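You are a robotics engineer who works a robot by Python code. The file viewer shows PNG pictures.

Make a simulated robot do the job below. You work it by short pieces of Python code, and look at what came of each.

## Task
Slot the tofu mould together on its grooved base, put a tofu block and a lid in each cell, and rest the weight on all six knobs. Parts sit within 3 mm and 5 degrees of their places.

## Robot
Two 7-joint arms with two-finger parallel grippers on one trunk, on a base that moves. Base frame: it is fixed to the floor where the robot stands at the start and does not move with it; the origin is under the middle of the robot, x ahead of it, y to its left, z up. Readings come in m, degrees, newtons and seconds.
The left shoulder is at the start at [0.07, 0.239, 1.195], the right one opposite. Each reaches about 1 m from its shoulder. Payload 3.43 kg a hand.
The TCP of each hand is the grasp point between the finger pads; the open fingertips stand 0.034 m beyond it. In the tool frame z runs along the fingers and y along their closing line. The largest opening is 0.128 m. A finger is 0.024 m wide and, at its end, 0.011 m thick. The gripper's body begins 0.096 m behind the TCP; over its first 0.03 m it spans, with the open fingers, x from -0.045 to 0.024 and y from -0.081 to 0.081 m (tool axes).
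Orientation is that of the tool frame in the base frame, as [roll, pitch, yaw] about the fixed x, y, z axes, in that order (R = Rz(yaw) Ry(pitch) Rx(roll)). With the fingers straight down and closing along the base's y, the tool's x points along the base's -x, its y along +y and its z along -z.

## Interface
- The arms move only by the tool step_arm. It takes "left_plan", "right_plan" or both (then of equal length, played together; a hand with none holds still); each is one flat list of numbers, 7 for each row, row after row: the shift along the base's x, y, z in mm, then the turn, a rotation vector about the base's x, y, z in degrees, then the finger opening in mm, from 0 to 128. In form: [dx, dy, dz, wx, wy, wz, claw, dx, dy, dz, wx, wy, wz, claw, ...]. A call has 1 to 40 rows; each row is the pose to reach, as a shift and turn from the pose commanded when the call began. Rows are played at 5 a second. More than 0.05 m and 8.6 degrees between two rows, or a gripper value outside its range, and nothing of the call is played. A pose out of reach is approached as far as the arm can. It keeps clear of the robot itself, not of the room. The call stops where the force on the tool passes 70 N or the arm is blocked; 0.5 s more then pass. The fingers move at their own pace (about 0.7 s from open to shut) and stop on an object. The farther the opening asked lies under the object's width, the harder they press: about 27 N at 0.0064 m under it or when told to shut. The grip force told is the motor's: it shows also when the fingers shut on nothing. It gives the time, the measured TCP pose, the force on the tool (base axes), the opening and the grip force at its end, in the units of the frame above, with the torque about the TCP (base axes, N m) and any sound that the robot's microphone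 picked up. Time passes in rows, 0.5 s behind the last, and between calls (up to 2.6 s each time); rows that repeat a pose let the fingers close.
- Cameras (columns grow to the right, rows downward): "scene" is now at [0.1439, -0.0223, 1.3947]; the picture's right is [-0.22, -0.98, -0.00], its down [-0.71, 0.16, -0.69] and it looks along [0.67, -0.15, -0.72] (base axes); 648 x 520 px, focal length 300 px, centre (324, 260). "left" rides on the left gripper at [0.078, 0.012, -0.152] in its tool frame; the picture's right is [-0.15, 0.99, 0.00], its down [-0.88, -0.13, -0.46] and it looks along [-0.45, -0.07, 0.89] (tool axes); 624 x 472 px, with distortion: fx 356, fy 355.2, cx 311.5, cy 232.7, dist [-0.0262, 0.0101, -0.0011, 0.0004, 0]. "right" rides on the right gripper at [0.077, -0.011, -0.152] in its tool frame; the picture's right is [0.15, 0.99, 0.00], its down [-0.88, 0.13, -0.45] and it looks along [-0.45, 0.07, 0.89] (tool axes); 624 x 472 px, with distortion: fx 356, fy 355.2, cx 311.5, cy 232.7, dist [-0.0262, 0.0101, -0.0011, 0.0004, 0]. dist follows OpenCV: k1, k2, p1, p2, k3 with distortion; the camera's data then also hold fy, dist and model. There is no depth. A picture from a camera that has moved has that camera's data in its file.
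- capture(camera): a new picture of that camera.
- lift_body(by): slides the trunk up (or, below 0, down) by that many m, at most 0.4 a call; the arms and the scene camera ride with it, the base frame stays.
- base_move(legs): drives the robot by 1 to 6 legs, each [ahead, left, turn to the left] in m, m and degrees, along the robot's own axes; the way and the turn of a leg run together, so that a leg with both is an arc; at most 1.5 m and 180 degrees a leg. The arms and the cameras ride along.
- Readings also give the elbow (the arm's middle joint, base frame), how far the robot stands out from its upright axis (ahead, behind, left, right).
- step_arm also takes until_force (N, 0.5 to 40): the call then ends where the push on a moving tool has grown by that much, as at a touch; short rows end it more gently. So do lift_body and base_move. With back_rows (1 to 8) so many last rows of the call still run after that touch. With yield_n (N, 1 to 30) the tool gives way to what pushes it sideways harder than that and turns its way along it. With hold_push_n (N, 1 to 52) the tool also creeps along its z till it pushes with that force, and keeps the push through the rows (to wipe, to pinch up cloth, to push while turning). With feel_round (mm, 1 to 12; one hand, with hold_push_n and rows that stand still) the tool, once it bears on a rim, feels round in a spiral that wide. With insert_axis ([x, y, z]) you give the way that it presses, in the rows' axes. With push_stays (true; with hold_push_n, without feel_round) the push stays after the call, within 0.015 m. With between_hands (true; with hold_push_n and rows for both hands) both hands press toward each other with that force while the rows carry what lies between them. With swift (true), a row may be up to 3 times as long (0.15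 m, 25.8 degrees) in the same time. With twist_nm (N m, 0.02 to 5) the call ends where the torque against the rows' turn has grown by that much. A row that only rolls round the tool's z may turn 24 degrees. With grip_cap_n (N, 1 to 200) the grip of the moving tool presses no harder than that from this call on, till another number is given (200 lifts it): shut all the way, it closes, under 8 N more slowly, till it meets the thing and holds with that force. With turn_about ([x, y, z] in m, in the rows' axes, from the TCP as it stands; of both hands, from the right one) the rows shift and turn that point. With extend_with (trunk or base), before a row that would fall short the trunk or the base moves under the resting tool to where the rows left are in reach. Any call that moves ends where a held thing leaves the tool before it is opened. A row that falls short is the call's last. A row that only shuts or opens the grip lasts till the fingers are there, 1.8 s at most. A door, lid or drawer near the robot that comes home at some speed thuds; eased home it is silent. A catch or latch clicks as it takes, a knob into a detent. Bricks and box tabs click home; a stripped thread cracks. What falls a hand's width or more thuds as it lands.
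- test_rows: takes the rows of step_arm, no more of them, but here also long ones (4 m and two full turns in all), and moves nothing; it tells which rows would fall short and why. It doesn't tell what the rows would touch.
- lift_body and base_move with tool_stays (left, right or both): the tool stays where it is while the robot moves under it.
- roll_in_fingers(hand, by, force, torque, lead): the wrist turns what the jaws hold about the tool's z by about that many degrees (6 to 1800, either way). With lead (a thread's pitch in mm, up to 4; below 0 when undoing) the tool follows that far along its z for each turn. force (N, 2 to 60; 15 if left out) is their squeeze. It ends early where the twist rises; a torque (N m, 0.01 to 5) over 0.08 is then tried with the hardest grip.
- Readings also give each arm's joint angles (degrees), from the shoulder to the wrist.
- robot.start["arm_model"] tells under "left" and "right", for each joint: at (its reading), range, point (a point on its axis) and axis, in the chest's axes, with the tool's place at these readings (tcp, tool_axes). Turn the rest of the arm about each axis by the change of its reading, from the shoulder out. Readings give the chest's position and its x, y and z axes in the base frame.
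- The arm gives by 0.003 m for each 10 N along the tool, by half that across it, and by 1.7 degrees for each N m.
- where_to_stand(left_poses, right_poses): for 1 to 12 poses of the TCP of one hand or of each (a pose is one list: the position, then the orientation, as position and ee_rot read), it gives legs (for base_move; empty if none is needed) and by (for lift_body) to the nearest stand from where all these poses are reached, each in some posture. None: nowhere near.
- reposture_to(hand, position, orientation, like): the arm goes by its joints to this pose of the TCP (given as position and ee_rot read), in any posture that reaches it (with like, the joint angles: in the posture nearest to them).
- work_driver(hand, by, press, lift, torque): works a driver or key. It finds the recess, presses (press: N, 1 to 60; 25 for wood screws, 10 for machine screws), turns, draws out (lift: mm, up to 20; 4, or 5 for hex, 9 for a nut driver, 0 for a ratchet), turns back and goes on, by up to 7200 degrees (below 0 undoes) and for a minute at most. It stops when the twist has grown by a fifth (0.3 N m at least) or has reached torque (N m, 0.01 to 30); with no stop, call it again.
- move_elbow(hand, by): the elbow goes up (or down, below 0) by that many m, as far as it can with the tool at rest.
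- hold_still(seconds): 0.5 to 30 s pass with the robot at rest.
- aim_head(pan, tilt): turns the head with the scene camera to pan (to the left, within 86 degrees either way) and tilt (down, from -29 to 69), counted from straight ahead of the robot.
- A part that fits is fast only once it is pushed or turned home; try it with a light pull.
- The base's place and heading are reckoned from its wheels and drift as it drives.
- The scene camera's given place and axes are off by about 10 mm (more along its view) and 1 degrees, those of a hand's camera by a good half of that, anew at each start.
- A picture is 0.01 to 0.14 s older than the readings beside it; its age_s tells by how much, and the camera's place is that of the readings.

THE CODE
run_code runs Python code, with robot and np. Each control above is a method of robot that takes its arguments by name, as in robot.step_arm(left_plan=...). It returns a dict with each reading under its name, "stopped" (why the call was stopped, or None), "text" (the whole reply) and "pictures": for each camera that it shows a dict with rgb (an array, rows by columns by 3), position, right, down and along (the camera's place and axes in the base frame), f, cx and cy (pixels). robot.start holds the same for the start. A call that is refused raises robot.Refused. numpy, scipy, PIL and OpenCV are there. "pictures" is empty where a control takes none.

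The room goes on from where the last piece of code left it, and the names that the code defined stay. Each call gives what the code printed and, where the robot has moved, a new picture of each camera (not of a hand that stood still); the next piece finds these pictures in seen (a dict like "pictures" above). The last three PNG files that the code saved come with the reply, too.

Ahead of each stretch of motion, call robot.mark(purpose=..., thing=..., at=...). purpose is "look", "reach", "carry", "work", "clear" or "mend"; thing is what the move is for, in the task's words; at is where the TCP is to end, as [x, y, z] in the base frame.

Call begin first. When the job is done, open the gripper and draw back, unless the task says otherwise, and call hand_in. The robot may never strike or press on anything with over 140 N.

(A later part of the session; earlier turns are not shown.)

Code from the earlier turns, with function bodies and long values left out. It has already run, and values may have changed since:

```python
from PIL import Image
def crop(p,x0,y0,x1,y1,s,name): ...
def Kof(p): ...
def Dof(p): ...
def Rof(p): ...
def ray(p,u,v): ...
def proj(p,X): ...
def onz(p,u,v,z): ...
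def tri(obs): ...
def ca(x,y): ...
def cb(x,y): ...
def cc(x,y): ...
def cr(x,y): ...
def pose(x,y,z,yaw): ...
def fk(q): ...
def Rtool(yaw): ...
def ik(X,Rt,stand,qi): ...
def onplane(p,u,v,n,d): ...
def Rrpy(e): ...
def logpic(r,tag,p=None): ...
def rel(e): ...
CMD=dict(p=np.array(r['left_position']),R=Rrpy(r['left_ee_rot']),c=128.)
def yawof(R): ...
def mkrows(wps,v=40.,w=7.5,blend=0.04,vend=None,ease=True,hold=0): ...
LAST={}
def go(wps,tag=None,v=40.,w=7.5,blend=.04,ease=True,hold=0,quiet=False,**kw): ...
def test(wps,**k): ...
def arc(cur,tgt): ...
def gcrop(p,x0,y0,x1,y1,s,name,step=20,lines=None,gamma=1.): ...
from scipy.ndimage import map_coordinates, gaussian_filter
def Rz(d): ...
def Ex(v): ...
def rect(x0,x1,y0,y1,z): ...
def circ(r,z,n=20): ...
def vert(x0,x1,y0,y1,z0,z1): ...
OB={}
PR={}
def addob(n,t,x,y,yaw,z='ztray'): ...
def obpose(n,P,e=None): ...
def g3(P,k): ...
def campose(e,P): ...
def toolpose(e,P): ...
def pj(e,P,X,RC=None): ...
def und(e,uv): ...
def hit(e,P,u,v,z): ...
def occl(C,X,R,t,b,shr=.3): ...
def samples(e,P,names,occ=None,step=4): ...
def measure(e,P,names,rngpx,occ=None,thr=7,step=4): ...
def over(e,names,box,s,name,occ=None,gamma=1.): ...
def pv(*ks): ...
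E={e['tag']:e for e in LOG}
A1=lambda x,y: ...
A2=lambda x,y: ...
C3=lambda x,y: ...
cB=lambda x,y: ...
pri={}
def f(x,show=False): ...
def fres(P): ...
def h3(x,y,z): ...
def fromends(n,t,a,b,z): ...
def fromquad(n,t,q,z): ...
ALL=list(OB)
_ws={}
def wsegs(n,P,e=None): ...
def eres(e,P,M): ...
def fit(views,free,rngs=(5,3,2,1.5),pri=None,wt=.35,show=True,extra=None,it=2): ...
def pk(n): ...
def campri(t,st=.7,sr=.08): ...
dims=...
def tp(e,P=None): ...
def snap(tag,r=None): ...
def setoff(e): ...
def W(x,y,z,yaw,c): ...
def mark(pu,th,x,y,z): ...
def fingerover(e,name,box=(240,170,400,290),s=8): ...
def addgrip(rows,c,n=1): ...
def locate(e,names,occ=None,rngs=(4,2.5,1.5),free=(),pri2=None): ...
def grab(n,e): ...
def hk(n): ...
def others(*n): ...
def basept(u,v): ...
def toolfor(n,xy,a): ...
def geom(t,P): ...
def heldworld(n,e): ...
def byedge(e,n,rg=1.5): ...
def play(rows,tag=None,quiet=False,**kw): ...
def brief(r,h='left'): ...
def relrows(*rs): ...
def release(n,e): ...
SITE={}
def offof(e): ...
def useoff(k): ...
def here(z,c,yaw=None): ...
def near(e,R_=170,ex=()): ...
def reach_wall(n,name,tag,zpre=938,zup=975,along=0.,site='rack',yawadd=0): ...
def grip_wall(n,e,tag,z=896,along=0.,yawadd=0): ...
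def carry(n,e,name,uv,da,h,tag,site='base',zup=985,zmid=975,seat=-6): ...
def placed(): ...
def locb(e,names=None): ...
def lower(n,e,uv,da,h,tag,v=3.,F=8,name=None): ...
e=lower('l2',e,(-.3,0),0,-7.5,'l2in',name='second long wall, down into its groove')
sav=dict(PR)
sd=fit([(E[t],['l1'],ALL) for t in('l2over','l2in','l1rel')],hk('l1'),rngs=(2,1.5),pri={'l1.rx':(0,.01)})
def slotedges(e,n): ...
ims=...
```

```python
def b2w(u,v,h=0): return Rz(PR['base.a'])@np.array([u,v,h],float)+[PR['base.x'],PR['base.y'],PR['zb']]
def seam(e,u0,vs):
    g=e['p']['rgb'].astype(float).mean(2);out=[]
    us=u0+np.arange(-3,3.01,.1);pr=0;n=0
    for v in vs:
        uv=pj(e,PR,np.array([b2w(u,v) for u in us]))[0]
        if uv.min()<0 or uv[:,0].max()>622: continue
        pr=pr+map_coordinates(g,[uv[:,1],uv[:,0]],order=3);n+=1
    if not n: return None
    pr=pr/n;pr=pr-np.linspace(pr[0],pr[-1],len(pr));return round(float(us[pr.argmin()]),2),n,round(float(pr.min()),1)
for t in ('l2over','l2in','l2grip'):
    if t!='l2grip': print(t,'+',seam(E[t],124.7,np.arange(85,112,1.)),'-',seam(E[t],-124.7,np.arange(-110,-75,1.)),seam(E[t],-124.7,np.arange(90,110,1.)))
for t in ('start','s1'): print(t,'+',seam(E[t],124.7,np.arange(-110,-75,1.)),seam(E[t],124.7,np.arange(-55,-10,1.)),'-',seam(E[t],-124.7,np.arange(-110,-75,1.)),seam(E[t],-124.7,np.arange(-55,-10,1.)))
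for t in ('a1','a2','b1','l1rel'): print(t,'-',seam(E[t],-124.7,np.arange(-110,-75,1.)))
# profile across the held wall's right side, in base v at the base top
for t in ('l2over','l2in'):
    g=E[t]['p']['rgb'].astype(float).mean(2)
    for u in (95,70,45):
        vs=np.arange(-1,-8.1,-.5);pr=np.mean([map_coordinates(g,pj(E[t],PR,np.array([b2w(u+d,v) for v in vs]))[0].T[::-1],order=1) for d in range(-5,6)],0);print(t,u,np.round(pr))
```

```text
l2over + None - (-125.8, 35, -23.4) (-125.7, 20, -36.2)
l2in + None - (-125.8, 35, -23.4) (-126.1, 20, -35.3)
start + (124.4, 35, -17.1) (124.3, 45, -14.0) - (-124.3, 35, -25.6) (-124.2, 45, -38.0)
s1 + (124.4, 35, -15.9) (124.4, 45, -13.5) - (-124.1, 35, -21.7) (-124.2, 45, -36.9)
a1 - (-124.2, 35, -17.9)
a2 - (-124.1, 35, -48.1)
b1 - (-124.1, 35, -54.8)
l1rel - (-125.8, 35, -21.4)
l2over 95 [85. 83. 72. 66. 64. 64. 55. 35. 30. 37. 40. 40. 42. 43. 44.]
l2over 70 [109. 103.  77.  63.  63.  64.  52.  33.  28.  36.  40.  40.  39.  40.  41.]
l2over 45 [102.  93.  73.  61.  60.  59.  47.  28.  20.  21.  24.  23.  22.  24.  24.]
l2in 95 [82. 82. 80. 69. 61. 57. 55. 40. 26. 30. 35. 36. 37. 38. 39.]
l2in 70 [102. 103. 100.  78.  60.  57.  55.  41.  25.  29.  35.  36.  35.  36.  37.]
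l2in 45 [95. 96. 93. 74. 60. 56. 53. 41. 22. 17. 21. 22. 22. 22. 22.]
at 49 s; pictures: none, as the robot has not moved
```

```python
_geom1=geom
def geom(t,P):
    s,b=_geom1(t,P)
    if t=='base':
        for sg in (-1,1):
            for v0,v1 in ((-112,-74),(-58,-8),(8,58),(74,112)): s=s+[[(sg*P['gL']/2,v0,0),(sg*P['gL']/2,v1,0)]]
    return s,b
_ws.clear();OB['base']['skip']=(5,7,9,11,13,15);OB['base']['ridge']=16
def measure(e,P,names,rngpx,occ=None,thr=7,step=4):
    if 'img' not in e: e['img']=gaussian_filter(e['p']['rgb'].astype(float),(.6,.6,0))
    res=[];s=np.arange(-rngpx-1.5,rngpx+1.51,.25)
    for n,I,uv,nr in samples(e,P,names,occ,step):
        if not len(I): continue
        tg=np.c_[nr[:,1],-nr[:,0]];pr=0
        for k in (-1,0,1):
            pts=uv[:,None]+s[None,:,None]*nr[:,None]+k*tg[:,None]
            pr=pr+np.stack([map_coordinates(e['img'][...,c],[pts[...,1],pts[...,0]],order=1,mode='nearest') for c in range(3)],-1)/3
        g=np.linalg.norm(pr[:,8:-4]-pr[:,4:-8],axis=-1);sm=s[6:-6]
        if 'ridge' in OB[n]:
            k=I>=OB[n]['ridge'];b_=pr[k].mean(-1);g[k]=2*np.maximum(0,np.minimum(b_[:,12:],b_[:,:-12])*.5+(b_[:,12:]+b_[:,:-12])*.25-b_[:,6:-6])
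        g=gaussian_filter(g,(0,1.2),mode='nearest')
        pk_=np.zeros_like(g,bool);pk_[:,1:-1]=(g[:,1:-1]>g[:,:-2])&(g[:,1:-1]>=g[:,2:])
        sc_=np.where(pk_,np.sqrt(g)*np.exp(-.5*(sm/(rngpx*.8))**2),0);j=sc_.argmax(1);ii=np.arange(len(j))
        ok=(sc_[ii,j]>0)&(g[ii,j]>thr);j=np.clip(j,1,len(sm)-2)
        a,b,c=g[ii,j-1],g[ii,j],g[ii,j+1];off=sm[j]+.25*np.clip(.5*(a-c)/(a-2*b+c-1e-9),-1,1)
        m=uv+off[:,None]*nr
        if ok.sum(): res.append((n,I[ok],np.c_[und(e,m[ok]),np.ones(ok.sum())],m[ok]))
    return res
PR['gL']=248.6
for t in ('l1rel','l2over','l2in'): PR[t+':t1']+=1.5
PR['l1.y']+=1.5
pr=dict(pri);pr.update({k:(PR[k],4) for k in dims+['ztray']})
for t in ('l1pre','l1grip'): pr.update(campri(t,.8,.08))
for t in ('l2over','l2in','l1rel'): pr.update(campri(t,1.5,.08))
addob('l2o','long',902.48,-282.62,87.19);OLD=[n+'o' if n in('l1','l2') else n for n in ALL]
V=[(E[t],OLD) for t in ('start','s1','a1','a2','b1','sc0','sc3','l1pre')]+[(E['l1grip'],[n for n in OLD if n!='l1o'],OLD),(E['l1rel'],['base','l1'],['base','l1'])]+[(E[t],['base','l1'],['base','l1','l2']) for t in('l2over','l2in')]
pr.update({'l1.rx':(0,.01),'l1.ry':(0,.01),'pitch':(66,.03),'bL':(320,.15)})
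sd=fit(V,list(dict.fromkeys(list(pr)+[k for n in OLD for k in pk(n)]+hk('l1'))),rngs=(2,1.5),pri=pr,extra=lambda P:fres(P).ravel()/1.2)
print({k:(round(PR[k],2),round(float(sd[k]),2)) for k in ['ztray']+dims+list(pri)[:6]})
for n in ALL: print(n,[round(PR[k],2) for k in pk(n)],end='; ')
print();heldworld('l1',e);heldworld('l2',e);heldworld('l2',E['l2over'])
for t in ('l1pre','l1grip','l1rel','l2over','l2in'): print(t,g3(PR,t+':t'),g3(PR,t+':r'))
byedge(e,'base');print(seam(e,-124.3,np.arange(-110,-75,1.)))
```

```text
start 1142 med 0.13; s1 1122 med 0.13; a1 1028 med 0.1; a2 1034 med 0.12; b1 988 med 0.13; sc0 1005 med 0.16; sc3 956 med 0.12; l1pre 984 med 0.13; l1grip 701 med 0.15; l1rel 702 med 0.12; l2over 633 med 0.11; l2in 633 med 0.11; 
{'ztray': (840.19, 0.97), 'zb': (858.97, 0.9), 'bL': (320.03, 0.13), 'bW': (230.11, 0.13), 'gL': (247.96, 0.17), 'gW': (9.74, 0.04), 'pitch': (66.0, 0.03), 'pitch2': (66.1, 0.1), 'cL': (179.92, 0.4), 'cT': (7.93, 0.08), 'cH': (35.65, 0.25), 'lL': (246.45, 0.37), 'lT': (7.95, 0.04), 'lH': (42.65, 0.2), 'sW': (12.96, 0.09), 'kS': (54.63, 0.09), 'kT': (8.5, 0.28), 'kR': (10.73, 0.07), 'kH': (29.73, 0.3), 'tS': (51.38, 0.1), 'tH': (28.59, 0.29), 'wL': (169.37, 0.36), 'wW': (99.52, 0.28), 'wT': (16.94, 0.36), 'wR': (16.9, 0.21), 'wH': (51.4, 0.43), 'Lt0': (-0.35, 0.37), 'Lr0': (0.2, 0.04), 'Lt1': (-4.59, 0.36), 'Lr1': (0.24, 0.06), 'Lt2': (-6.05, 0.88), 'Lr2': (-0.62, 0.11)}
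base [673.43, 85.7, 86.91]; l1 [607.48, 89.64, 87.02]; l2 [0.28, 0.27, -0.12]; l3 [936.36, -283.7, 87.34]; cl [737.64, -141.16, -2.34]; cn [486.04, -377.91, 87.84]; cm [842.58, -403.6, 87.6]; cf [959.08, -392.57, 87.29]; k1 [618.42, -216.63, -19.43]; k2 [741.14, -193.56, 40.79]; k3 [536.03, -509.88, 29.44]; k4 [667.67, -517.55, -19.43]; k5 [787.32, -432.67, 20.11]; k6 [897.15, -521.88, -43.49]; t1 [525.71, -215.71, -37.55]; t2 [817.29, -200.33, -1.81]; t3 [631.97, -433.44, 4.55]; t4 [712.9, -436.36, -4.68]; t5 [748.56, -513.93, -4.97]; t6 [820.09, -538.36, 2.36]; w [607.33, -328.75, -7.03]; 
l1 in base frame u,v,h [ 0.38 66.07 -6.41] yaw 0.11 pitch -0.0 roll -0.0
l2 in base frame u,v,h [ 0.82 -0.62 -3.76] yaw -0.11 pitch -0.22 roll 0.12
l2 in base frame u,v,h [ 0.18 -0.15  4.16] yaw -0.23 pitch 0.04 roll -0.14
l1pre [0.1483 0.3736 0.809 ] [-0.0016  0.0419  0.0045]
l1grip [ 0.0297 -0.4633  0.7417] [-0.0141  0.0051  0.011 ]
l1rel [ 1.0017  0.391  -0.2185] [0.0093 0.0027 0.0248]
l2over [ 1.6556  0.3632 -1.4269] [-0.0076  0.0404 -0.0388]
l2in [0.5984 0.7001 0.3514] [ 0.0216 -0.0195 -0.0141]
{0: (93, 0.05), 2: (99, 0.03), 4: (89, -0.14), 6: (89, -0.15), 8: (39, -0.58), 10: (1, 1.15), 12: (59, 0.11), 23: (3, 0.05)}
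(-124.0, 35, -14.0)
at 49 s; pictures: none, as the robot has not moved
```

```python
import inspect
def samples(e,P,names,occ=None,step=4,_f=samples):
    return _f(e,P,names,occ,step)
SITE['base']=offof(E['l2over']);SITE['rack']=offof(E['l2pre'])
mark('mend','second long wall, eased off the rim into its groove',*tp(e)[0][:2],908)
d=Rz(PR['base.a'])@[-1.0,.7,0]
rows=relrows((d[0],d[1],.3,0),(d[0],d[1],.3,0),(d[0],d[1],-1.5,0),(d[0],d[1],-3.2,0),(d[0],d[1],-4.2,0));rows[:,5]=.1
r=play(rows,until_force=12)
e=snap('l2in2');locb(e);heldworld('l2',e);print(slotedges(e,'l2'))
```

```text
pos [0.674, 0.087, 0.9097] rot [179.9, -0.1, 86.8] F [-0.9, -0.2, 4.5] T [-0.18, 0.06, 0.01] w 0.0071 gf 27.3 q [ 44. 101. -91. 110.  80. -43. -50.] el [0.48 0.22 1.39]
l2in2 tool [672.4   85.89 908.49] 86.89 tilt [ 0.04  0.02 -0.  ] | tool-cmd [-2.61 -1.43  3.85] -0.28 | read-tool [1.6  1.11 1.21]
l2in2 612 med 0.1; 
l2in2 refined tool [673.5   85.08 908.46] 86.93 [-0.03  0.07  0.  ] corr [ 0.83 -0.91  0.06] [ 0.05 -0.08  0.04]
l2 in base frame u,v,h [-0.26  0.14 -7.02] yaw -0.1 pitch 0.13 roll -0.04
[(92.8, 0.1, 33.0), (39.6, -0.2, 43.6), (26.6, 2.1, 11.4), (-26.6, -0.2, 0.8), (-39.6, -1.7, 1.0), (-92.8, 3.0, 2.3), (-105.8, -0.2, 0.7)]
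at 50 s; pictures: scene, left
```

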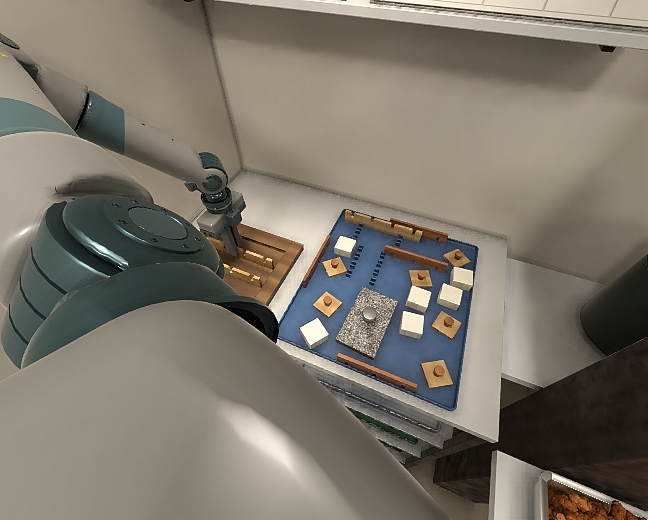

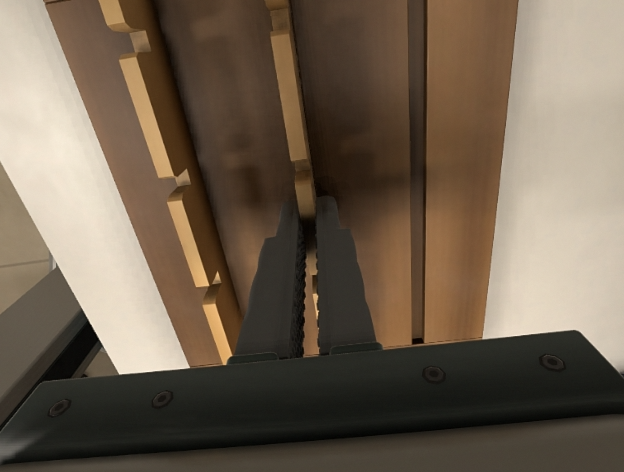

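```python
def resync(e,site='base'):
    t,y,_=tp(e);F=np.array(LAST['r']['left_contact_force'])
    CMD['p']=(t-SITE[site]['p']-[0,0,.3*max(0,F[2])])/1000
def letgo(n,e,name,c=22,up=1.5):
    release(n,e);t=tp(e)[0];mark('clear',name,t[0],t[1],975)
    play(relrows((0,0,up,c)),quiet=True)
def seatmodel(n,h):
    PR[n+'.z']=PR['zb']+h
resync(e);letgo('l2',e,'second long wall');seatmodel('l2',-6.4)
e=reach_wall('l3','third long wall of the mould','l3pre')
over(e,ALL,(150,0,480,360),3,'a.png')
```

```text
pos [0.9365, -0.2851, 0.9385] rot [179.8, -0.4, 87.5] F [-0.2, 0.8, -0.3] T [-0.02, -0.01, 0.03] w 0.0224 gf 0.2 q [ 64.  48. -72.  70.  74. -82. -43.] el [ 0.69 -0.05  1.23]
l3pre tool [ 936.22 -285.77  937.68] 87.36 tilt [-0.2   0.43  0.  ] | tool-cmd [-2.35 -4.06 -1.59] -0.15 | read-tool [0.28 0.67 0.82]
l3pre 129 med 0.28; 
l3pre refined tool [ 936.44 -286.25  937.42] 87.4 [-0.18  0.44  0.  ] corr [ 0.23 -0.48 -0.26] [0.   0.02 0.04]
l3pre 219 med 0.12; 
l3 [ 936.36 -283.7    87.34] -> [936.36, -283.61, 87.38]
at 55 s; pictures: scene, left, a.png
```

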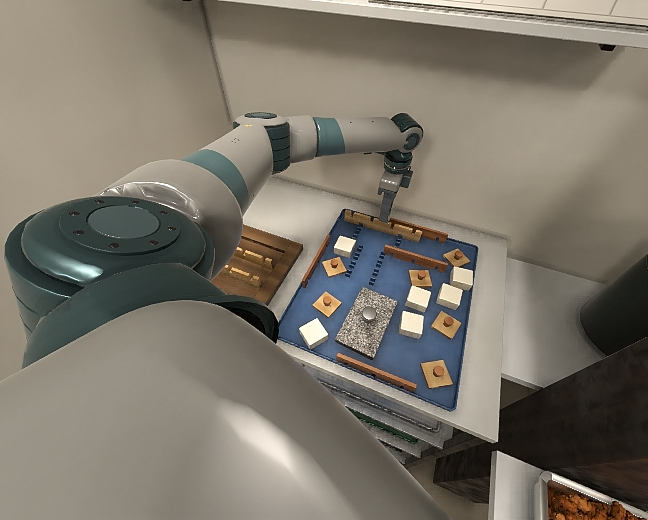

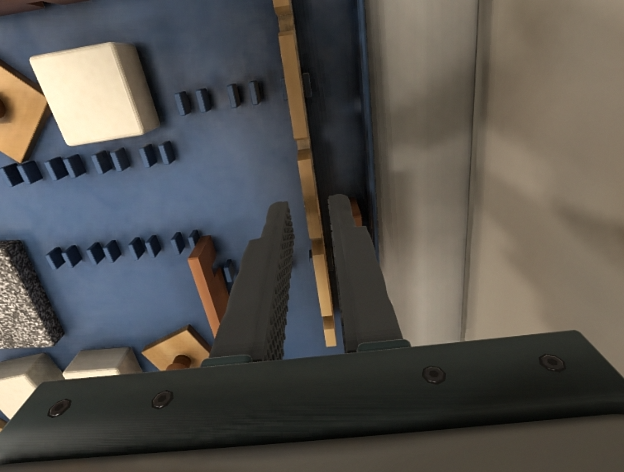

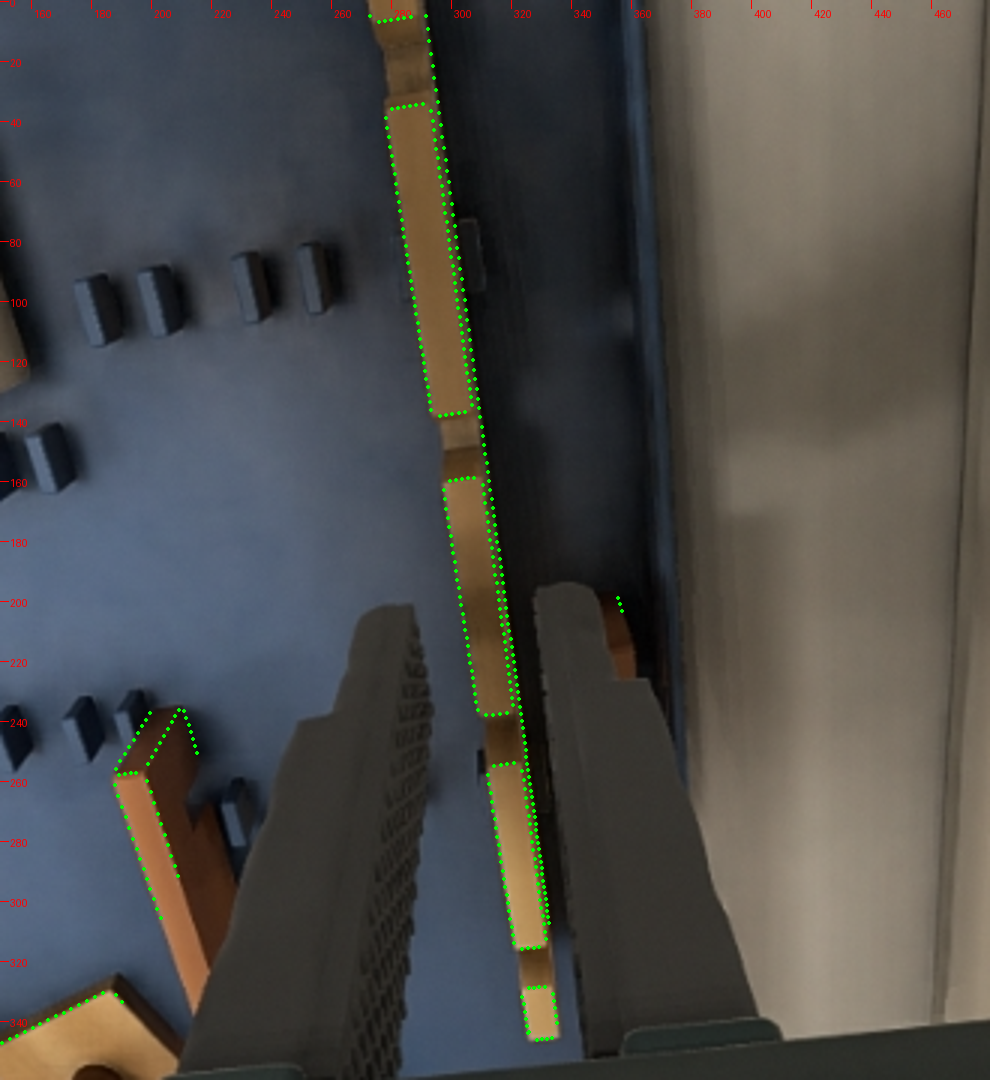

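```python
e=grip_wall('l3',e,'l3grip')
assert LAST['r']['left_grip_width']>.006
e=carry('l3',e,'third long wall, into the far groove',(0,-66),0,5,'l3over')
locb(e,['base','l1'])
OB['l2']['skip']=range(20,28)
fit([(e,['l2'],ALL)],hk('l2'),rngs=(3,2,1.5),pri={'l2.rx':(0,.01),'l2.ry':(0,.5)});heldworld('l2',e)
locb(e);heldworld('l3',e);byedge(e,'base')
over(e,ALL,(0,0,500,380),3,'a.png')
```

```text
pos [0.9367, -0.2809, 0.8978] rot [-180.0, -0.6, 87.5] F [0.0, 0.1, -0.4] T [-0.03, 0.0, 0.0] w 0.0071 gf 27.3 q [ 62.  46. -74.  66.  74. -78. -44.] el [ 0.69 -0.06  1.22]
l3grip tool [ 934.9  -281.82  897.77] 87.47 tilt [ 0.1   0.56 -0.  ] | tool-cmd [-3.6  -2.76 -0.08] -0.02 | read-tool [1.8  0.92 0.03]
l3grip 144 med 0.22; 
l3grip refined tool [ 935.66 -282.33  896.61] 87.62 [ 0.04  0.61 -0.  ] corr [ 0.4  -0.6  -1.07] [ 0.05 -0.06  0.15]
held l3 [ -1.85  -0.79 -56.4 ] -0.24 -0.05 0.61
l3grip 54 med 0.13; 
{'l3.x': -2.18, 'l3.y': -1.25, 'l3.z': -56.39, 'l3.a': -0.12, 'l3.rx': 0.05, 'l3.ry': np.float64(0.61)}
pos [0.7381, 0.0855, 0.9226] rot [179.9, -0.6, 87.0] F [-0.2, 0.1, 0.4] T [0.01, -0.02, 0.01] w 0.0071 gf 26.9 q [ 45.  97. -85. 101.  86. -50. -57.] el [0.51 0.21 1.38]
l3over tool [736.27  83.79 922.87] 87.05 tilt [-0.07  0.46  0.  ] | tool-cmd [-3.89 -2.71  1.14] -0.19 | read-tool [ 1.83  1.71 -0.27]
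l3over 481 med 0.12; 
l3over refined tool [736.9   84.11 921.69] 87.01 [-0.06  0.51  0.  ] corr [ 0.72  0.18 -1.12] [ 0.05  0.01 -0.05]
l3over 153 med 0.06; 
l2 in base frame u,v,h [-0.01  0.1  -6.71] yaw -0.03 pitch 0.06 roll -0.0
l3over 634 med 0.09; 
l3over refined tool [736.9   84.11 921.69] 87.01 [-0.06  0.51  0.  ] corr [ 0.72  0.17 -1.12] [ 0.05  0.01 -0.05]
l3 in base frame u,v,h [  0.16 -64.77   6.31] yaw -0.02 pitch 0.11 roll -0.01
{0: (84, 0.03), 2: (79, -0.09), 4: (8, 0.01), 8: (27, 0.0), 12: (92, -0.31), 18: (6, -0.63), 19: (4, -0.63), 22: (16, 0.13)}
at 61 s; pictures: scene, left, a.png
```

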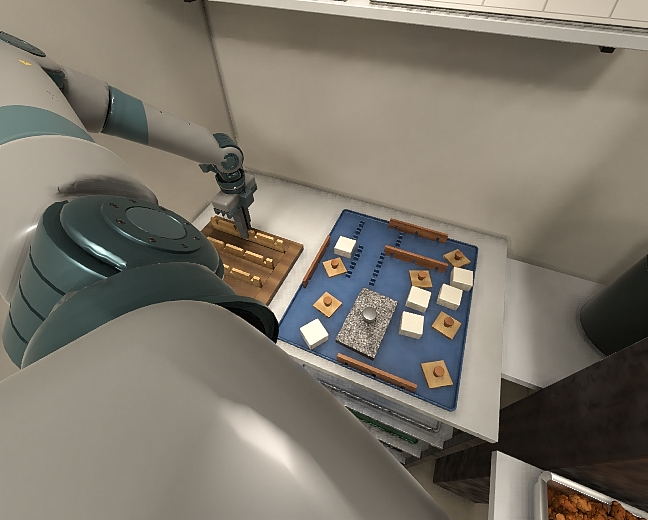

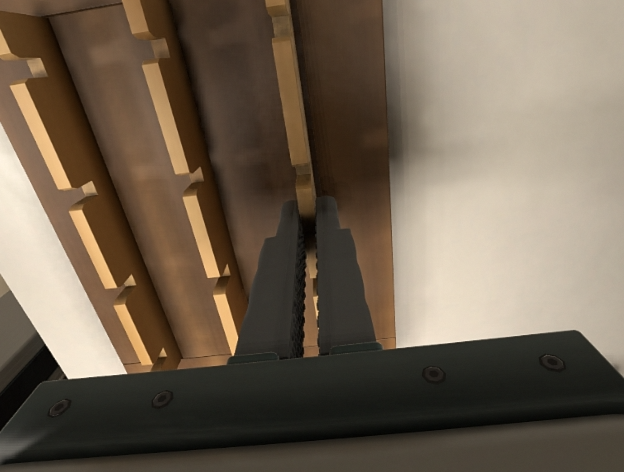

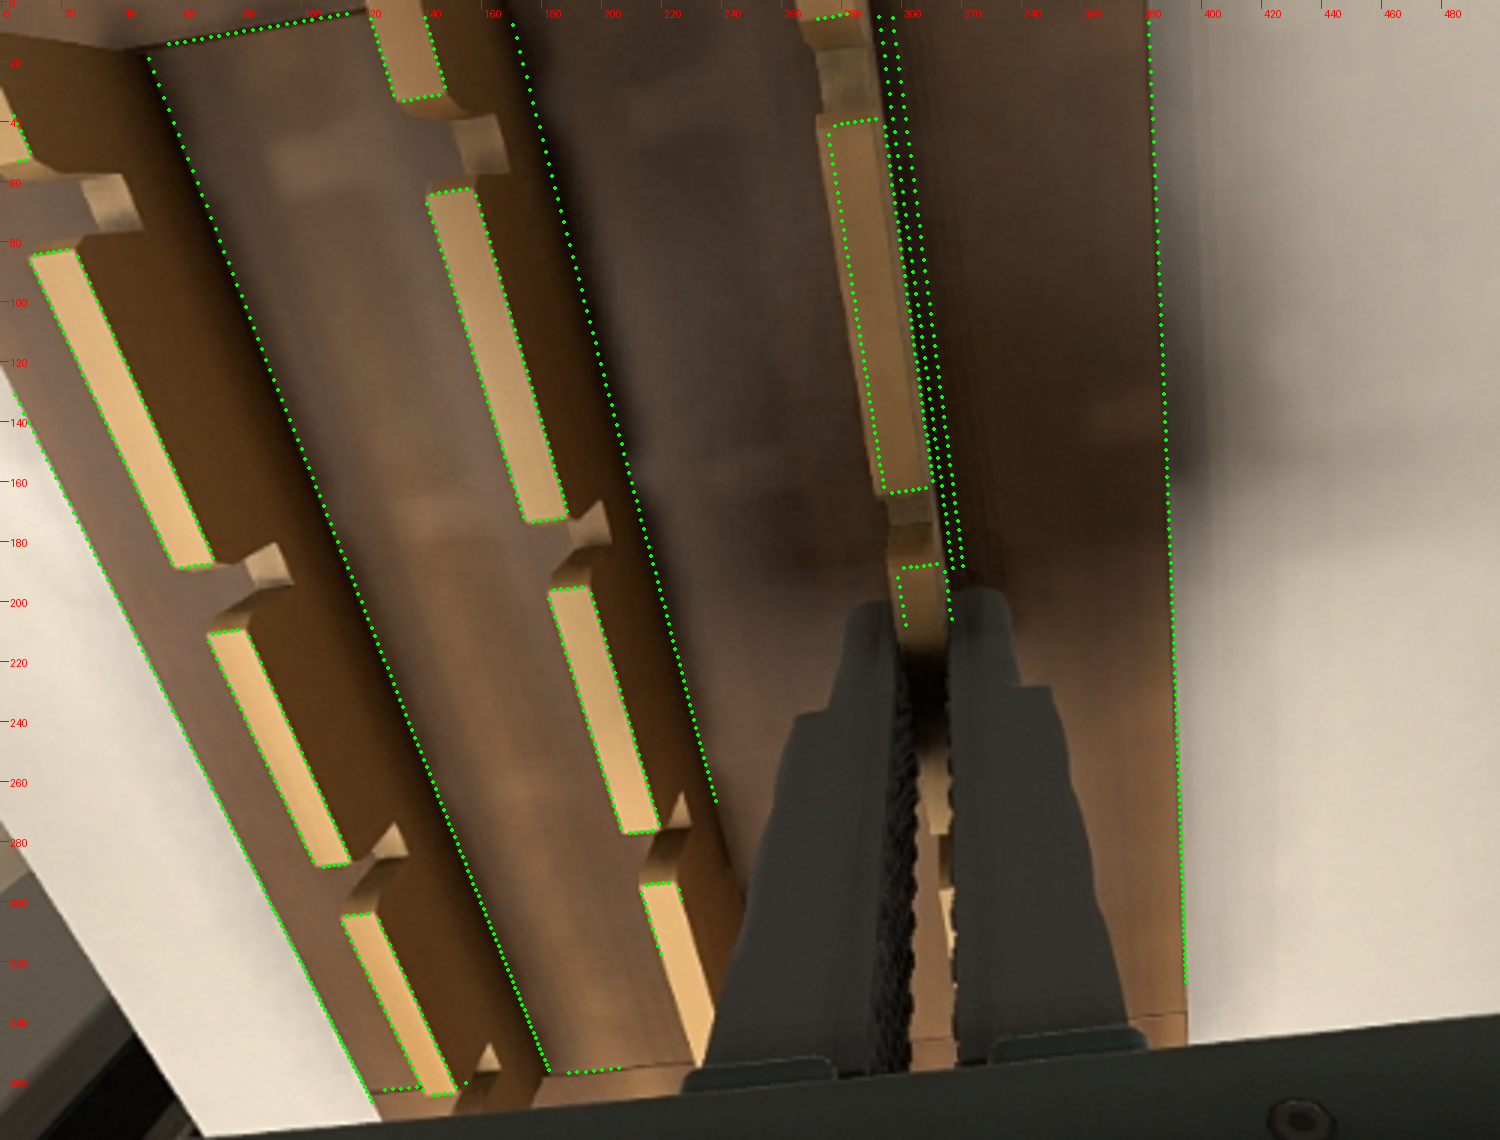

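```python
def refit_held(n,views,y0=.3):
    PR[n+'.y']=y0;PR[n+'.rx']=0.
    ks=[n+k for k in ('.x','.y','.a','.z','.rx')]
    fit([(v,[n],ALL) for v in views],ks,rngs=(2,1.5,1.5),pri={n+'.y':(y0,.2),n+'.x':(PR[n+'.x'],1),n+'.z':(PR[n+'.z'],.7),n+'.rx':(0,.2),n+'.a':(round(PR[n+'.a']/180)*180-.15,.2)});pv(*hk(n))
refit_held('l3',[E['l3grip'],e]);locb(e);heldworld('l3',e)
def nudge(n,e,uv,da,h,tag):
    setoff(e);X,Y,A=toolfor(n,basept(*uv),PR['base.a']+da);y0=tp(e)[1];A+=360*round((y0-A)/360)
    go([W(X,Y,PR['zb']+h-PR[n+'.z'],A,CMD['c'])],v=5,hold=1)
    e=snap(tag);locb(e);heldworld(n,e);return e
e=nudge('l3',e,(0.1,-66),0,3,'l3over2')
over(e,ALL,(230,0,420,380),3,'a.png')
```

```text
l3grip 129 med 0.12; l3over 123 med 0.19; 
{'l3.x': -2.2, 'l3.y': 0.32, 'l3.z': -56.54, 'l3.a': -0.06, 'l3.rx': -0.13, 'l3.ry': np.float64(0.61)}
l3over 634 med 0.09; 
l3over refined tool [736.9   84.11 921.69] 87.01 [-0.06  0.51  0.  ] corr [ 0.72  0.17 -1.12] [ 0.05  0.01 -0.05]
l3 in base frame u,v,h [  0.13 -63.2    6.16] yaw 0.04 pitch 0.11 roll -0.19
pos [0.7421, 0.086, 0.919] rot [179.9, -0.6, 87.0] F [0.0, 0.0, -1.2] T [-0.02, -0.03, 0.02] w 0.0071 gf 26.8 q [ 45.  96. -85. 100.  86. -50. -57.] el [0.51 0.21 1.37]
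l3over2 tool [740.02  85.25 918.19] 86.97 tilt [ 0.07  0.61 -0.  ] | tool-cmd [-3.02 -1.57 -0.37] -0.24 | read-tool [2.08 0.75 0.81]
l3over2 654 med 0.1; 
l3over2 refined tool [740.89  84.82 917.89] 86.97 [ 0.01  0.55 -0.  ] corr [ 0.72 -0.26 -0.38] [-0.06 -0.06 -0.  ]
l3 in base frame u,v,h [  1.1  -67.08   2.35] yaw -0.0 pitch 0.06 roll -0.12
at 62 s; pictures: scene, left, a.png
```

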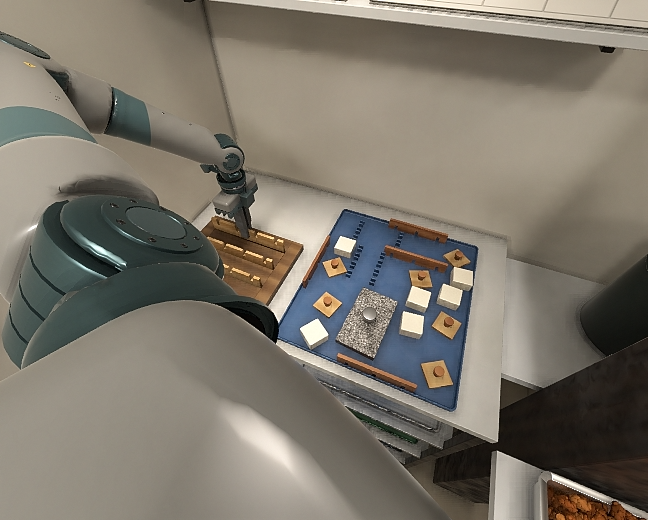

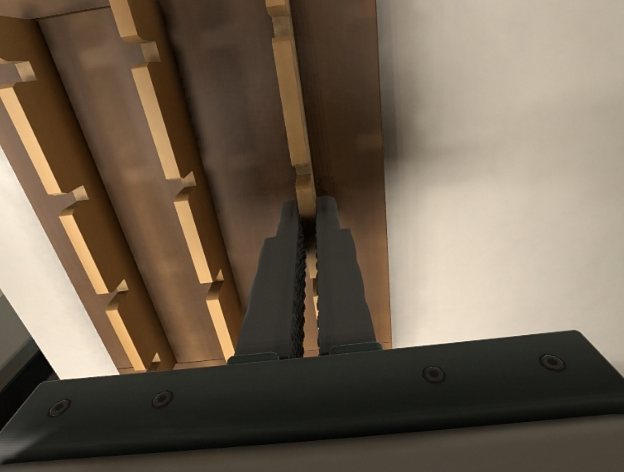

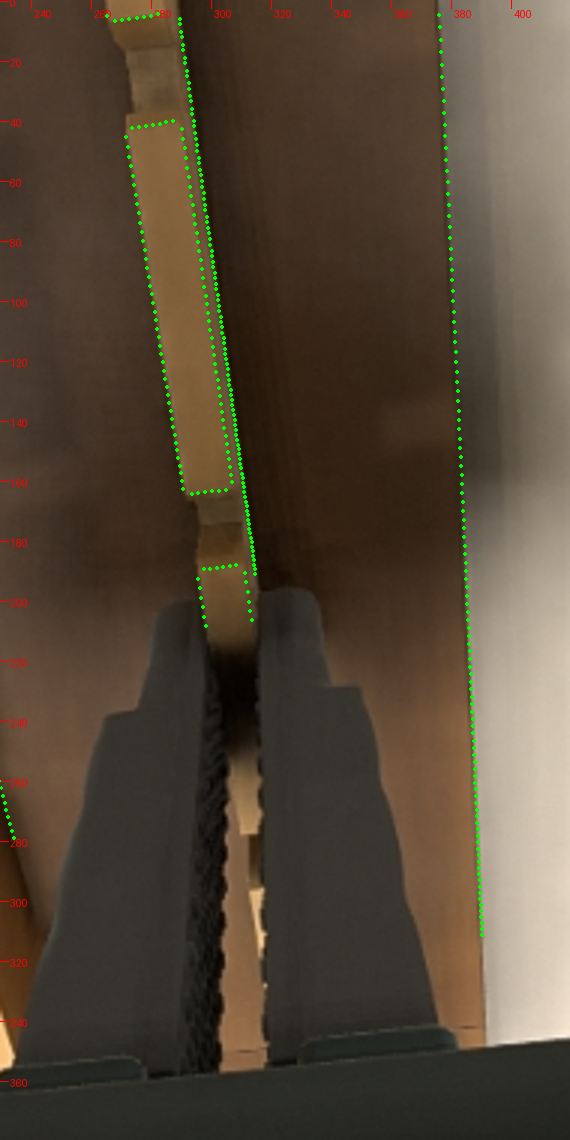

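```python
def lower(n,e,uv,da,h,tag,v=3.,F=8,name=None,first=.5):
    setoff(e);X,Y,A=toolfor(n,basept(*uv),PR['base.a']+da);y0=tp(e)[1];A+=360*round((y0-A)/360)
    mark('work',name or n,X,Y,PR['zb']+h-PR[n+'.z'])
    end=mkrows([W(X,Y,PR['zb']+h-PR[n+'.z'],A,CMD['c'])],v=v,ease=False)[-1]
    zs=np.r_[-first,-first-1,np.linspace(-first-1,end[2],int(np.ceil((-end[2]-first-1)/v))+1)[1:]]
    rows=np.tile(end,(len(zs),1));rows[:,2]=zs
    r=play(rows,until_force=F)
    e=snap(tag);locb(e);heldworld(n,e);return e
e=lower('l3',e,(0.1,-66),0,-7.5,'l3in',name='third long wall, down into its groove',F=10);print(slotedges(E['l3over2'],'l3')[:3],slotedges(e,'l3')[:3])
```

```text
pos [0.7393, 0.0854, 0.9106] rot [179.8, -0.6, 87.0] F [1.6, 1.2, 3.5] T [0.01, -0.04, -0.01] w 0.0071 gf 26.3 q [ 44.  95. -85. 100.  86. -49. -57.] el [0.51 0.2  1.37]
l3in tool [739.78  84.1  908.91] 86.97 tilt [-0.14  0.65  0.  ] | tool-cmd [-2.15 -2.32  0.22] -0.23 | read-tool [-0.48  1.3   1.69]
l3in 628 med 0.12; 
l3in refined tool [739.94  84.62 908.65] 86.98 [-0.06  0.58  0.  ] corr [ 0.39  0.69 -0.37] [-0.06  0.08  0.  ]
l3 in base frame u,v,h [  0.87 -66.21  -6.88] yaw 0.0 pitch 0.03 roll -0.19
[(92.8, 0.0, 13.0), (39.6, -0.1, 22.5), (26.6, 0.1, 14.4)] [(92.8, -0.1, 17.5), (39.6, -0.1, 26.1), (26.6, 0.1, 13.8)]
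at 63 s; pictures: scene, left
```

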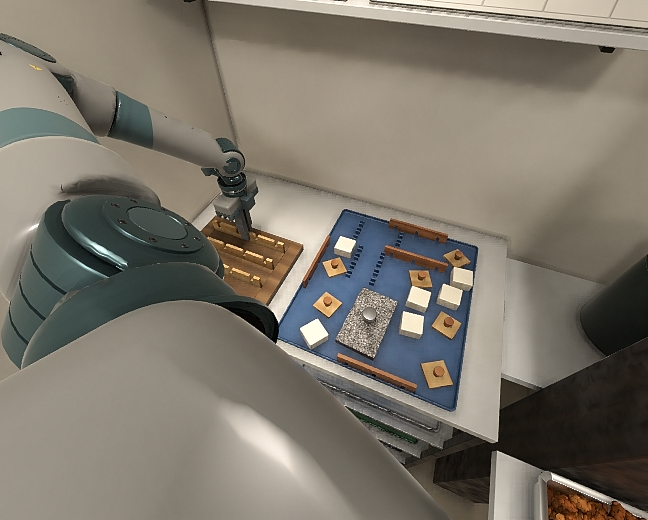

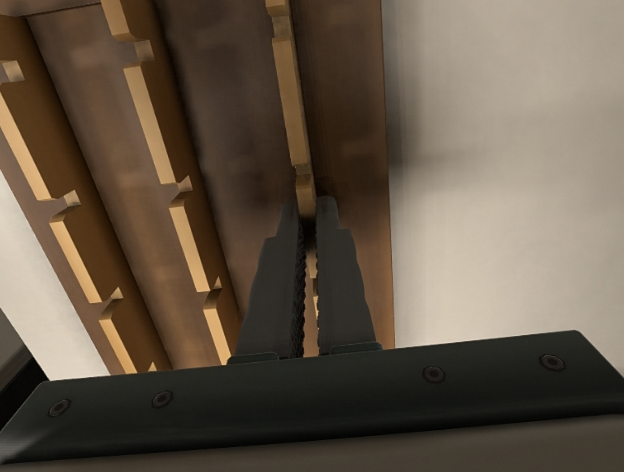

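```python
SITE['base']=offof(E['l3over2']);SITE['rack']=offof(E['l3pre'])
letgo('l3',e,'third long wall');seatmodel('l3',-6.6);OB['l3']['skip']=range(20,28)
SITE['t180']=dict(p=np.array([-2.,-2.5,-.8]),a=0.)
e=reach_wall('cl','first cross wall of the mould','clpre',zpre=932,zup=965,along=25,site='t180',yawadd=180)
print(offof(e))
over(e,ALL,(0,0,624,380),2,'a.png')
```

```text
pos [0.712, -0.1396, 0.9314] rot [179.8, -0.6, 177.5] F [-0.9, 0.3, -0.4] T [0.02, 0.01, 0.01] w 0.0224 gf 0.1 q [ 49.  79. -77. 118.  70. -70.  69.] el [0.58 0.14 1.3 ]
clpre tool [ 711.83 -139.65  930.74] 177.47 tilt [-0.22  0.61  0.  ] | tool-cmd [-2.83 -2.02 -2.06] -0.18 | read-tool [0.17 0.05 0.66]
clpre 418 med 0.15; 
clpre refined tool [ 710.79 -141.29  930.58] 177.46 [-0.23  0.61  0.  ] corr [-1.03 -1.64 -0.15] [ 0.01  0.   -0.01]
clpre 137 med 0.16; 
cl [ 737.64 -141.16   -2.34] -> [737.9, -141.21, -2.41]
{'p': array([-3.8699, -3.6524, -2.2171]), 'a': np.float64(-0.19206246221767742)}
at 67 s; pictures: scene, left, a.png
```

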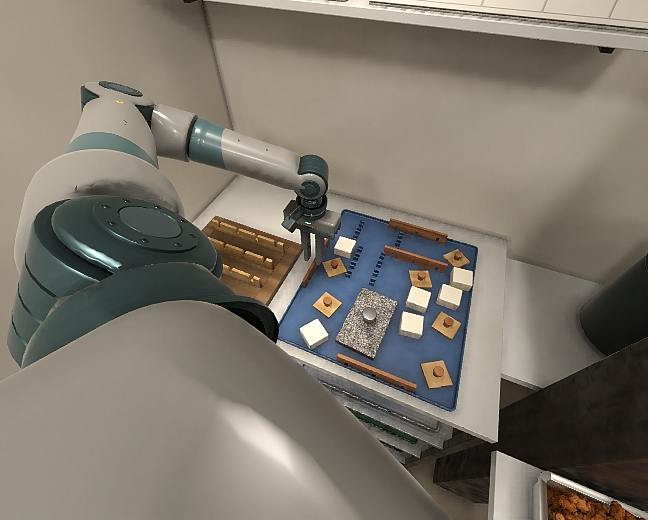

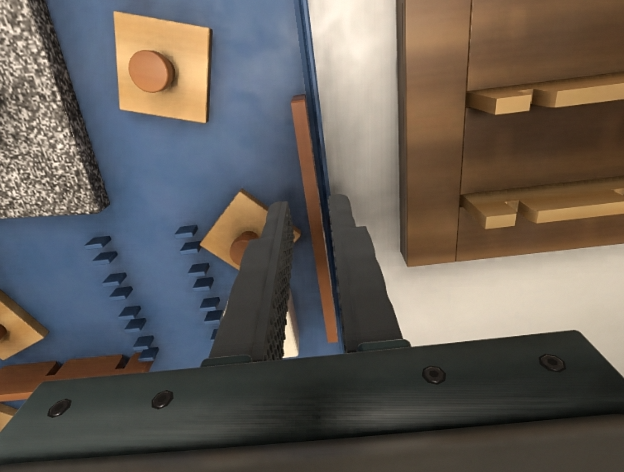

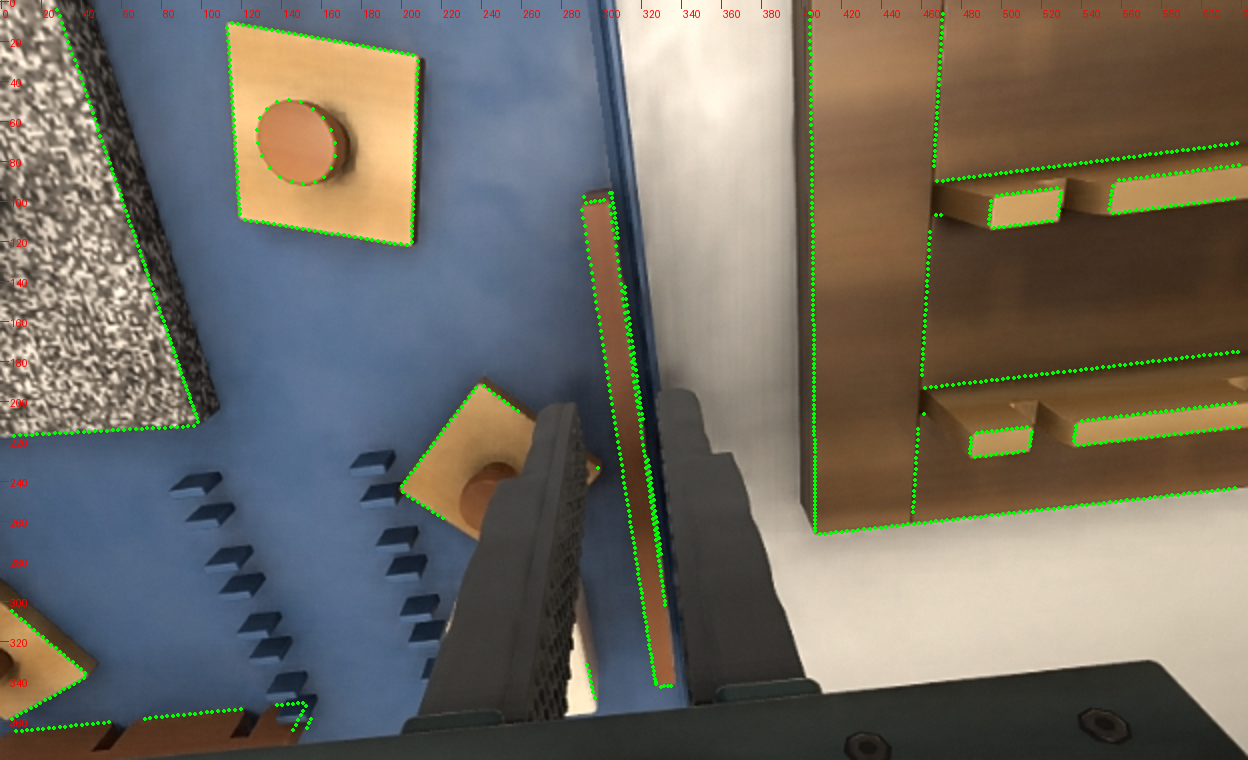

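```python
def tri2(obs):
    A=np.zeros((3,3));b=np.zeros(3)
    for t,u,v in obs:
        R,C=campose(E[t],PR);d=R@np.r_[und(E[t],[u,v])[0],1];d/=np.linalg.norm(d);M=np.eye(3)-np.outer(d,d);A+=M;b+=M@C
    X=np.linalg.solve(A,b);return X,[np.round(pj(E[t],PR,X)[0][0]-[u,v],1) for t,u,v in obs]
print(tri2([('a1',*A1(1232,962)),('a2',*A2(1552,358)),('b1',*A2(1538,326)),('s1',*A1(733,940))]))
print(tri2([('a1',*A1(256,94)),('a2',*A2(58,474)),('b1',*A2(29,453))]))
```

```text
(array([ 984.1354, -146.4596,  845.1128]), [array([ 0.6, -0.1]), array([-0.2,  0. ]), array([-0.1,  0.2]), array([-0.3, -0.1])])
(array([ 493.75  , -123.3768,  846.7497]), [array([ 2. , -0.7]), array([-0.5,  0.4]), array([-0.1,  1.3])])
at 67 s; pictures: none, as the robot has not moved
```

```python
CMD['R']=CMD['R']@Ex([0,.55,0])
def grip_wall(n,e,tag,z=896,along=0.,yawadd=0):
    setoff(e);x,y,a=[PR[k] for k in pk(n)];a+=yawadd;x+=along*np.cos(np.radians(a));y+=along*np.sin(np.radians(a))
    r=play(addgrip(mkrows([W(x,y,z,a,20)],v=25),0))
    if yawadd: PR[n+'.a']+=yawadd
    e=snap(tag);locate(e,near(e,220,ex=[n]));grab(n,e);refit_held(n,[e]);return e
SITE['t180']=offof(e)
e=grip_wall('cl',e,'clgrip',z=890,along=25,yawadd=180)
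assert LAST['r']['left_grip_width']>.006
SITE['b180']=dict(p=np.array([-3.2,-2.8,-1.2]),a=-.2)
e=carry('cl',e,'first cross wall, into the leftmost slots',(99.4,0),90,40,'clover',site='b180',zup=975,zmid=972,seat=0)
locb(e);refit_held('cl',[E['clgrip'],e]);heldworld('cl',e)
over(e,ALL,(0,0,624,380),2,'a.png')
```

```text
pos [0.7154, -0.1369, 0.8916] rot [-179.9, -0.2, 177.5] F [0.7, -0.4, 0.3] T [0.04, 0.02, -0.01] w 0.0072 gf 27.7 q [ 45.  77. -78. 115.  67. -66.  69.] el [0.59 0.14 1.28]
clgrip tool [ 714.56 -137.94  891.6 ] 177.48 tilt [ 0.13  0.02 -0.  ] | tool-cmd [-2.24 -1.43 -0.61] -0.3 | read-tool [ 0.84  1.04 -0.  ]
clgrip 517 med 0.21; 
clgrip refined tool [ 713.05 -139.08  890.49] 177.38 [ 0.06  0.03 -0.  ] corr [-1.46 -1.19 -1.07] [ 0.07  0.01 -0.1 ]
held cl [-24.96   0.94 -50.29] 0.21 -0.06 0.03
clgrip 63 med 0.18; 
{'cl.x': -25.25, 'cl.y': 0.37, 'cl.z': -50.24, 'cl.a': -0.09, 'cl.rx': -0.02, 'cl.ry': np.float64(0.03)}
pos [0.6531, 0.1881, 0.9471] rot [179.8, 0.0, 177.0] F [0.0, 0.4, 0.1] T [-0.01, -0.01, 0.01] w 0.0072 gf 27.1 q [ 45. 110. -96. 103.  95. -40.  17.] el [0.44 0.23 1.44]
clover tool [651.9  186.63 947.22] 176.93 tilt [-0.18  0.04  0.  ] | tool-cmd [-4.89 -2.81 -3.19] -0.28 | read-tool [ 1.2   1.47 -0.12]
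clover 842 med 0.15; 
clover refined tool [651.5  186.97 946.2 ] 176.91 [-0.22 -0.15 -0.  ] corr [-0.91  0.28 -1.28] [ 0.03 -0.19 -0.02]
clgrip 64 med 0.17; clover 64 med 0.16; 
{'cl.x': -25.18, 'cl.y': 0.36, 'cl.z': -50.26, 'cl.a': -0.09, 'cl.rx': -0.03, 'cl.ry': np.float64(0.03)}
cl in base frame u,v,h [99.77  2.05 37.04] yaw 89.91 pitch 0.18 roll -0.25
at 73 s; pictures: scene, left, a.png
```

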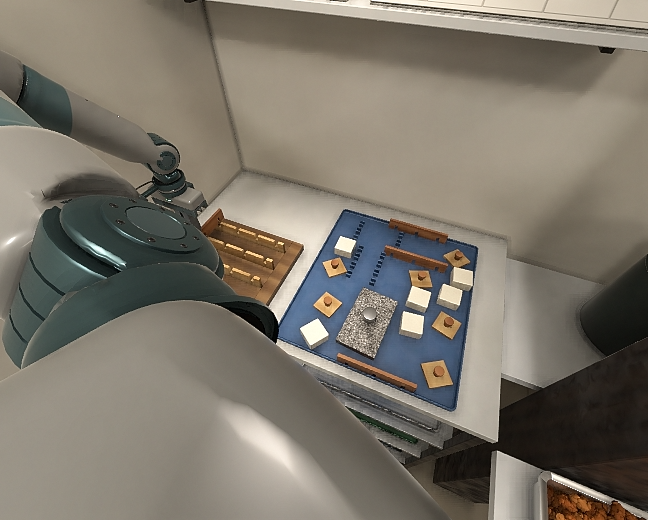

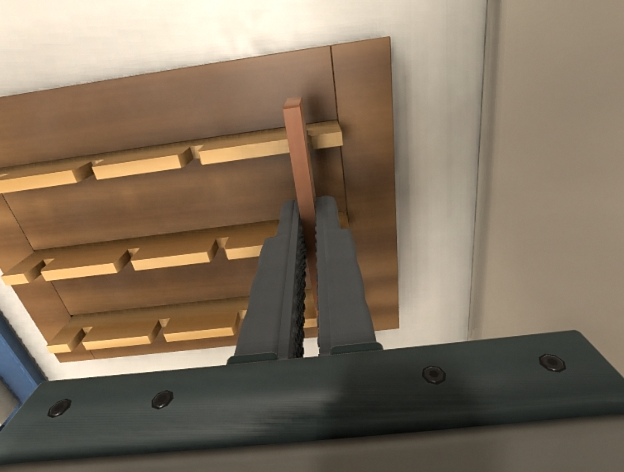

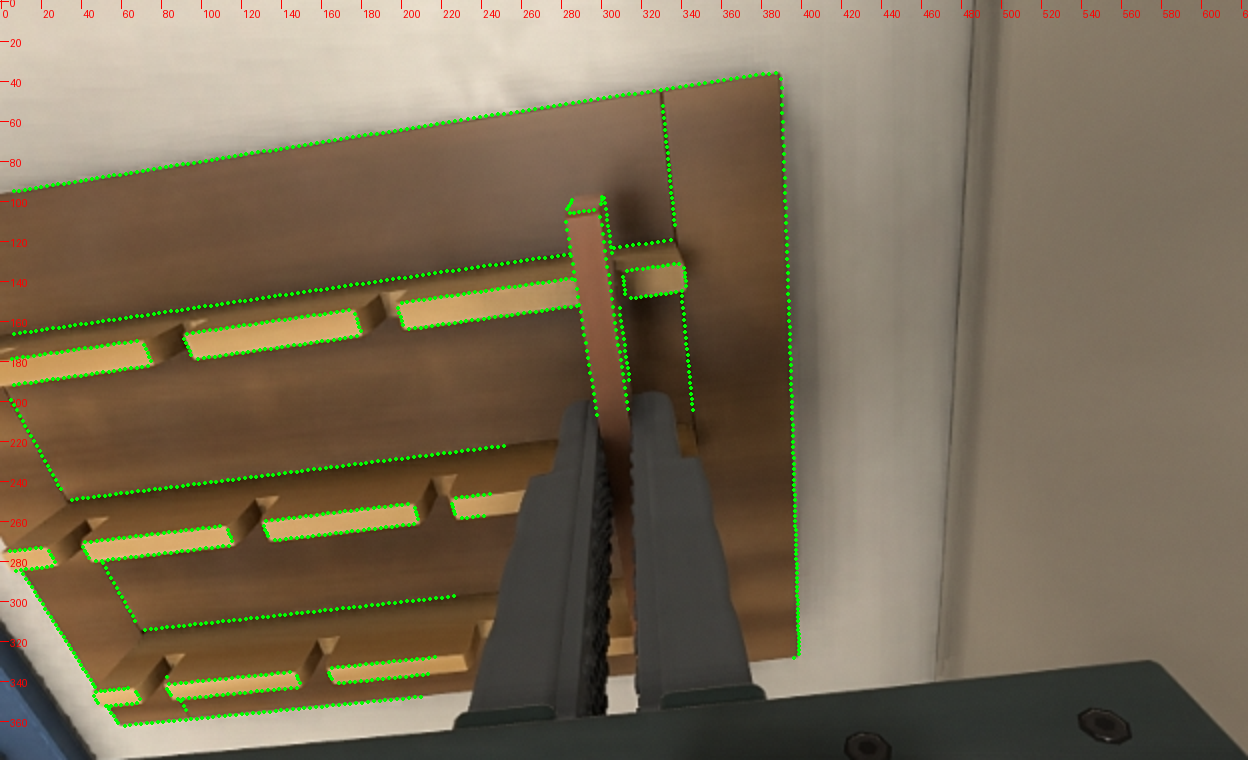

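```python
def refit_placed(names,views):
    ks=[k for n in names for k in (n+'.x',n+'.y',n+'.a')]
    pr={}
    for v in views: pr.update(campri(v['tag'],2.5,.15))
    pr.update({k:(PR[k],.6 if k[-1]!='a' else .3) for k in ks})
    fit([(v,placed(),ALL) for v in views],list(pr),rngs=(2,1.5),pri=pr)
    for n in names: heldworld(n,views[-1])
refit_placed(['l1','l2','l3'],[e]);heldworld('cl',e)
mark('work','first cross wall, down into the slots',*toolfor('cl',basept(99.4,0),PR['base.a']+90)[:2],PR['zb']-PR['cl.z'])
e=nudge('cl',e,(99.4,0.3),90,25,'clover2')
```

```text
clover 842 med 0.13; 
l1 in base frame u,v,h [ 0.47 65.84 -6.41] yaw 0.16 pitch -0.0 roll -0.0
l2 in base frame u,v,h [-0.03 -0.25 -6.71] yaw -0.02 pitch 0.06 roll -0.0
l3 in base frame u,v,h [  0.94 -66.4   -6.6 ] yaw 0.08 pitch 0.0 roll 0.0
cl in base frame u,v,h [99.8   1.95 37.18] yaw 89.93 pitch 0.08 roll -0.25
pos [0.6566, 0.1879, 0.9367] rot [179.8, 0.0, 177.0] F [-0.6, -0.3, 0.3] T [0.03, -0.01, 0.03] w 0.0072 gf 26.4 q [ 45. 108. -97. 102.  95. -39.  17.] el [0.44 0.23 1.44]
clover2 tool [655.8  187.99 936.58] 176.84 tilt [-0.18 -0.16 -0.  ] | tool-cmd [-2.67 -1.12 -1.67] -0.43 | read-tool [ 0.8  -0.09  0.12]
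clover2 848 med 0.14; 
clover2 refined tool [654.88 187.06 936.03] 176.93 [-0.2 -0.1 -0. ] corr [-0.78 -1.13 -0.45] [0.03 0.06 0.09]
cl in base frame u,v,h [100.04  -1.28  26.85] yaw 89.93 pitch 0.13 roll -0.23
at 74 s; pictures: scene, left
```

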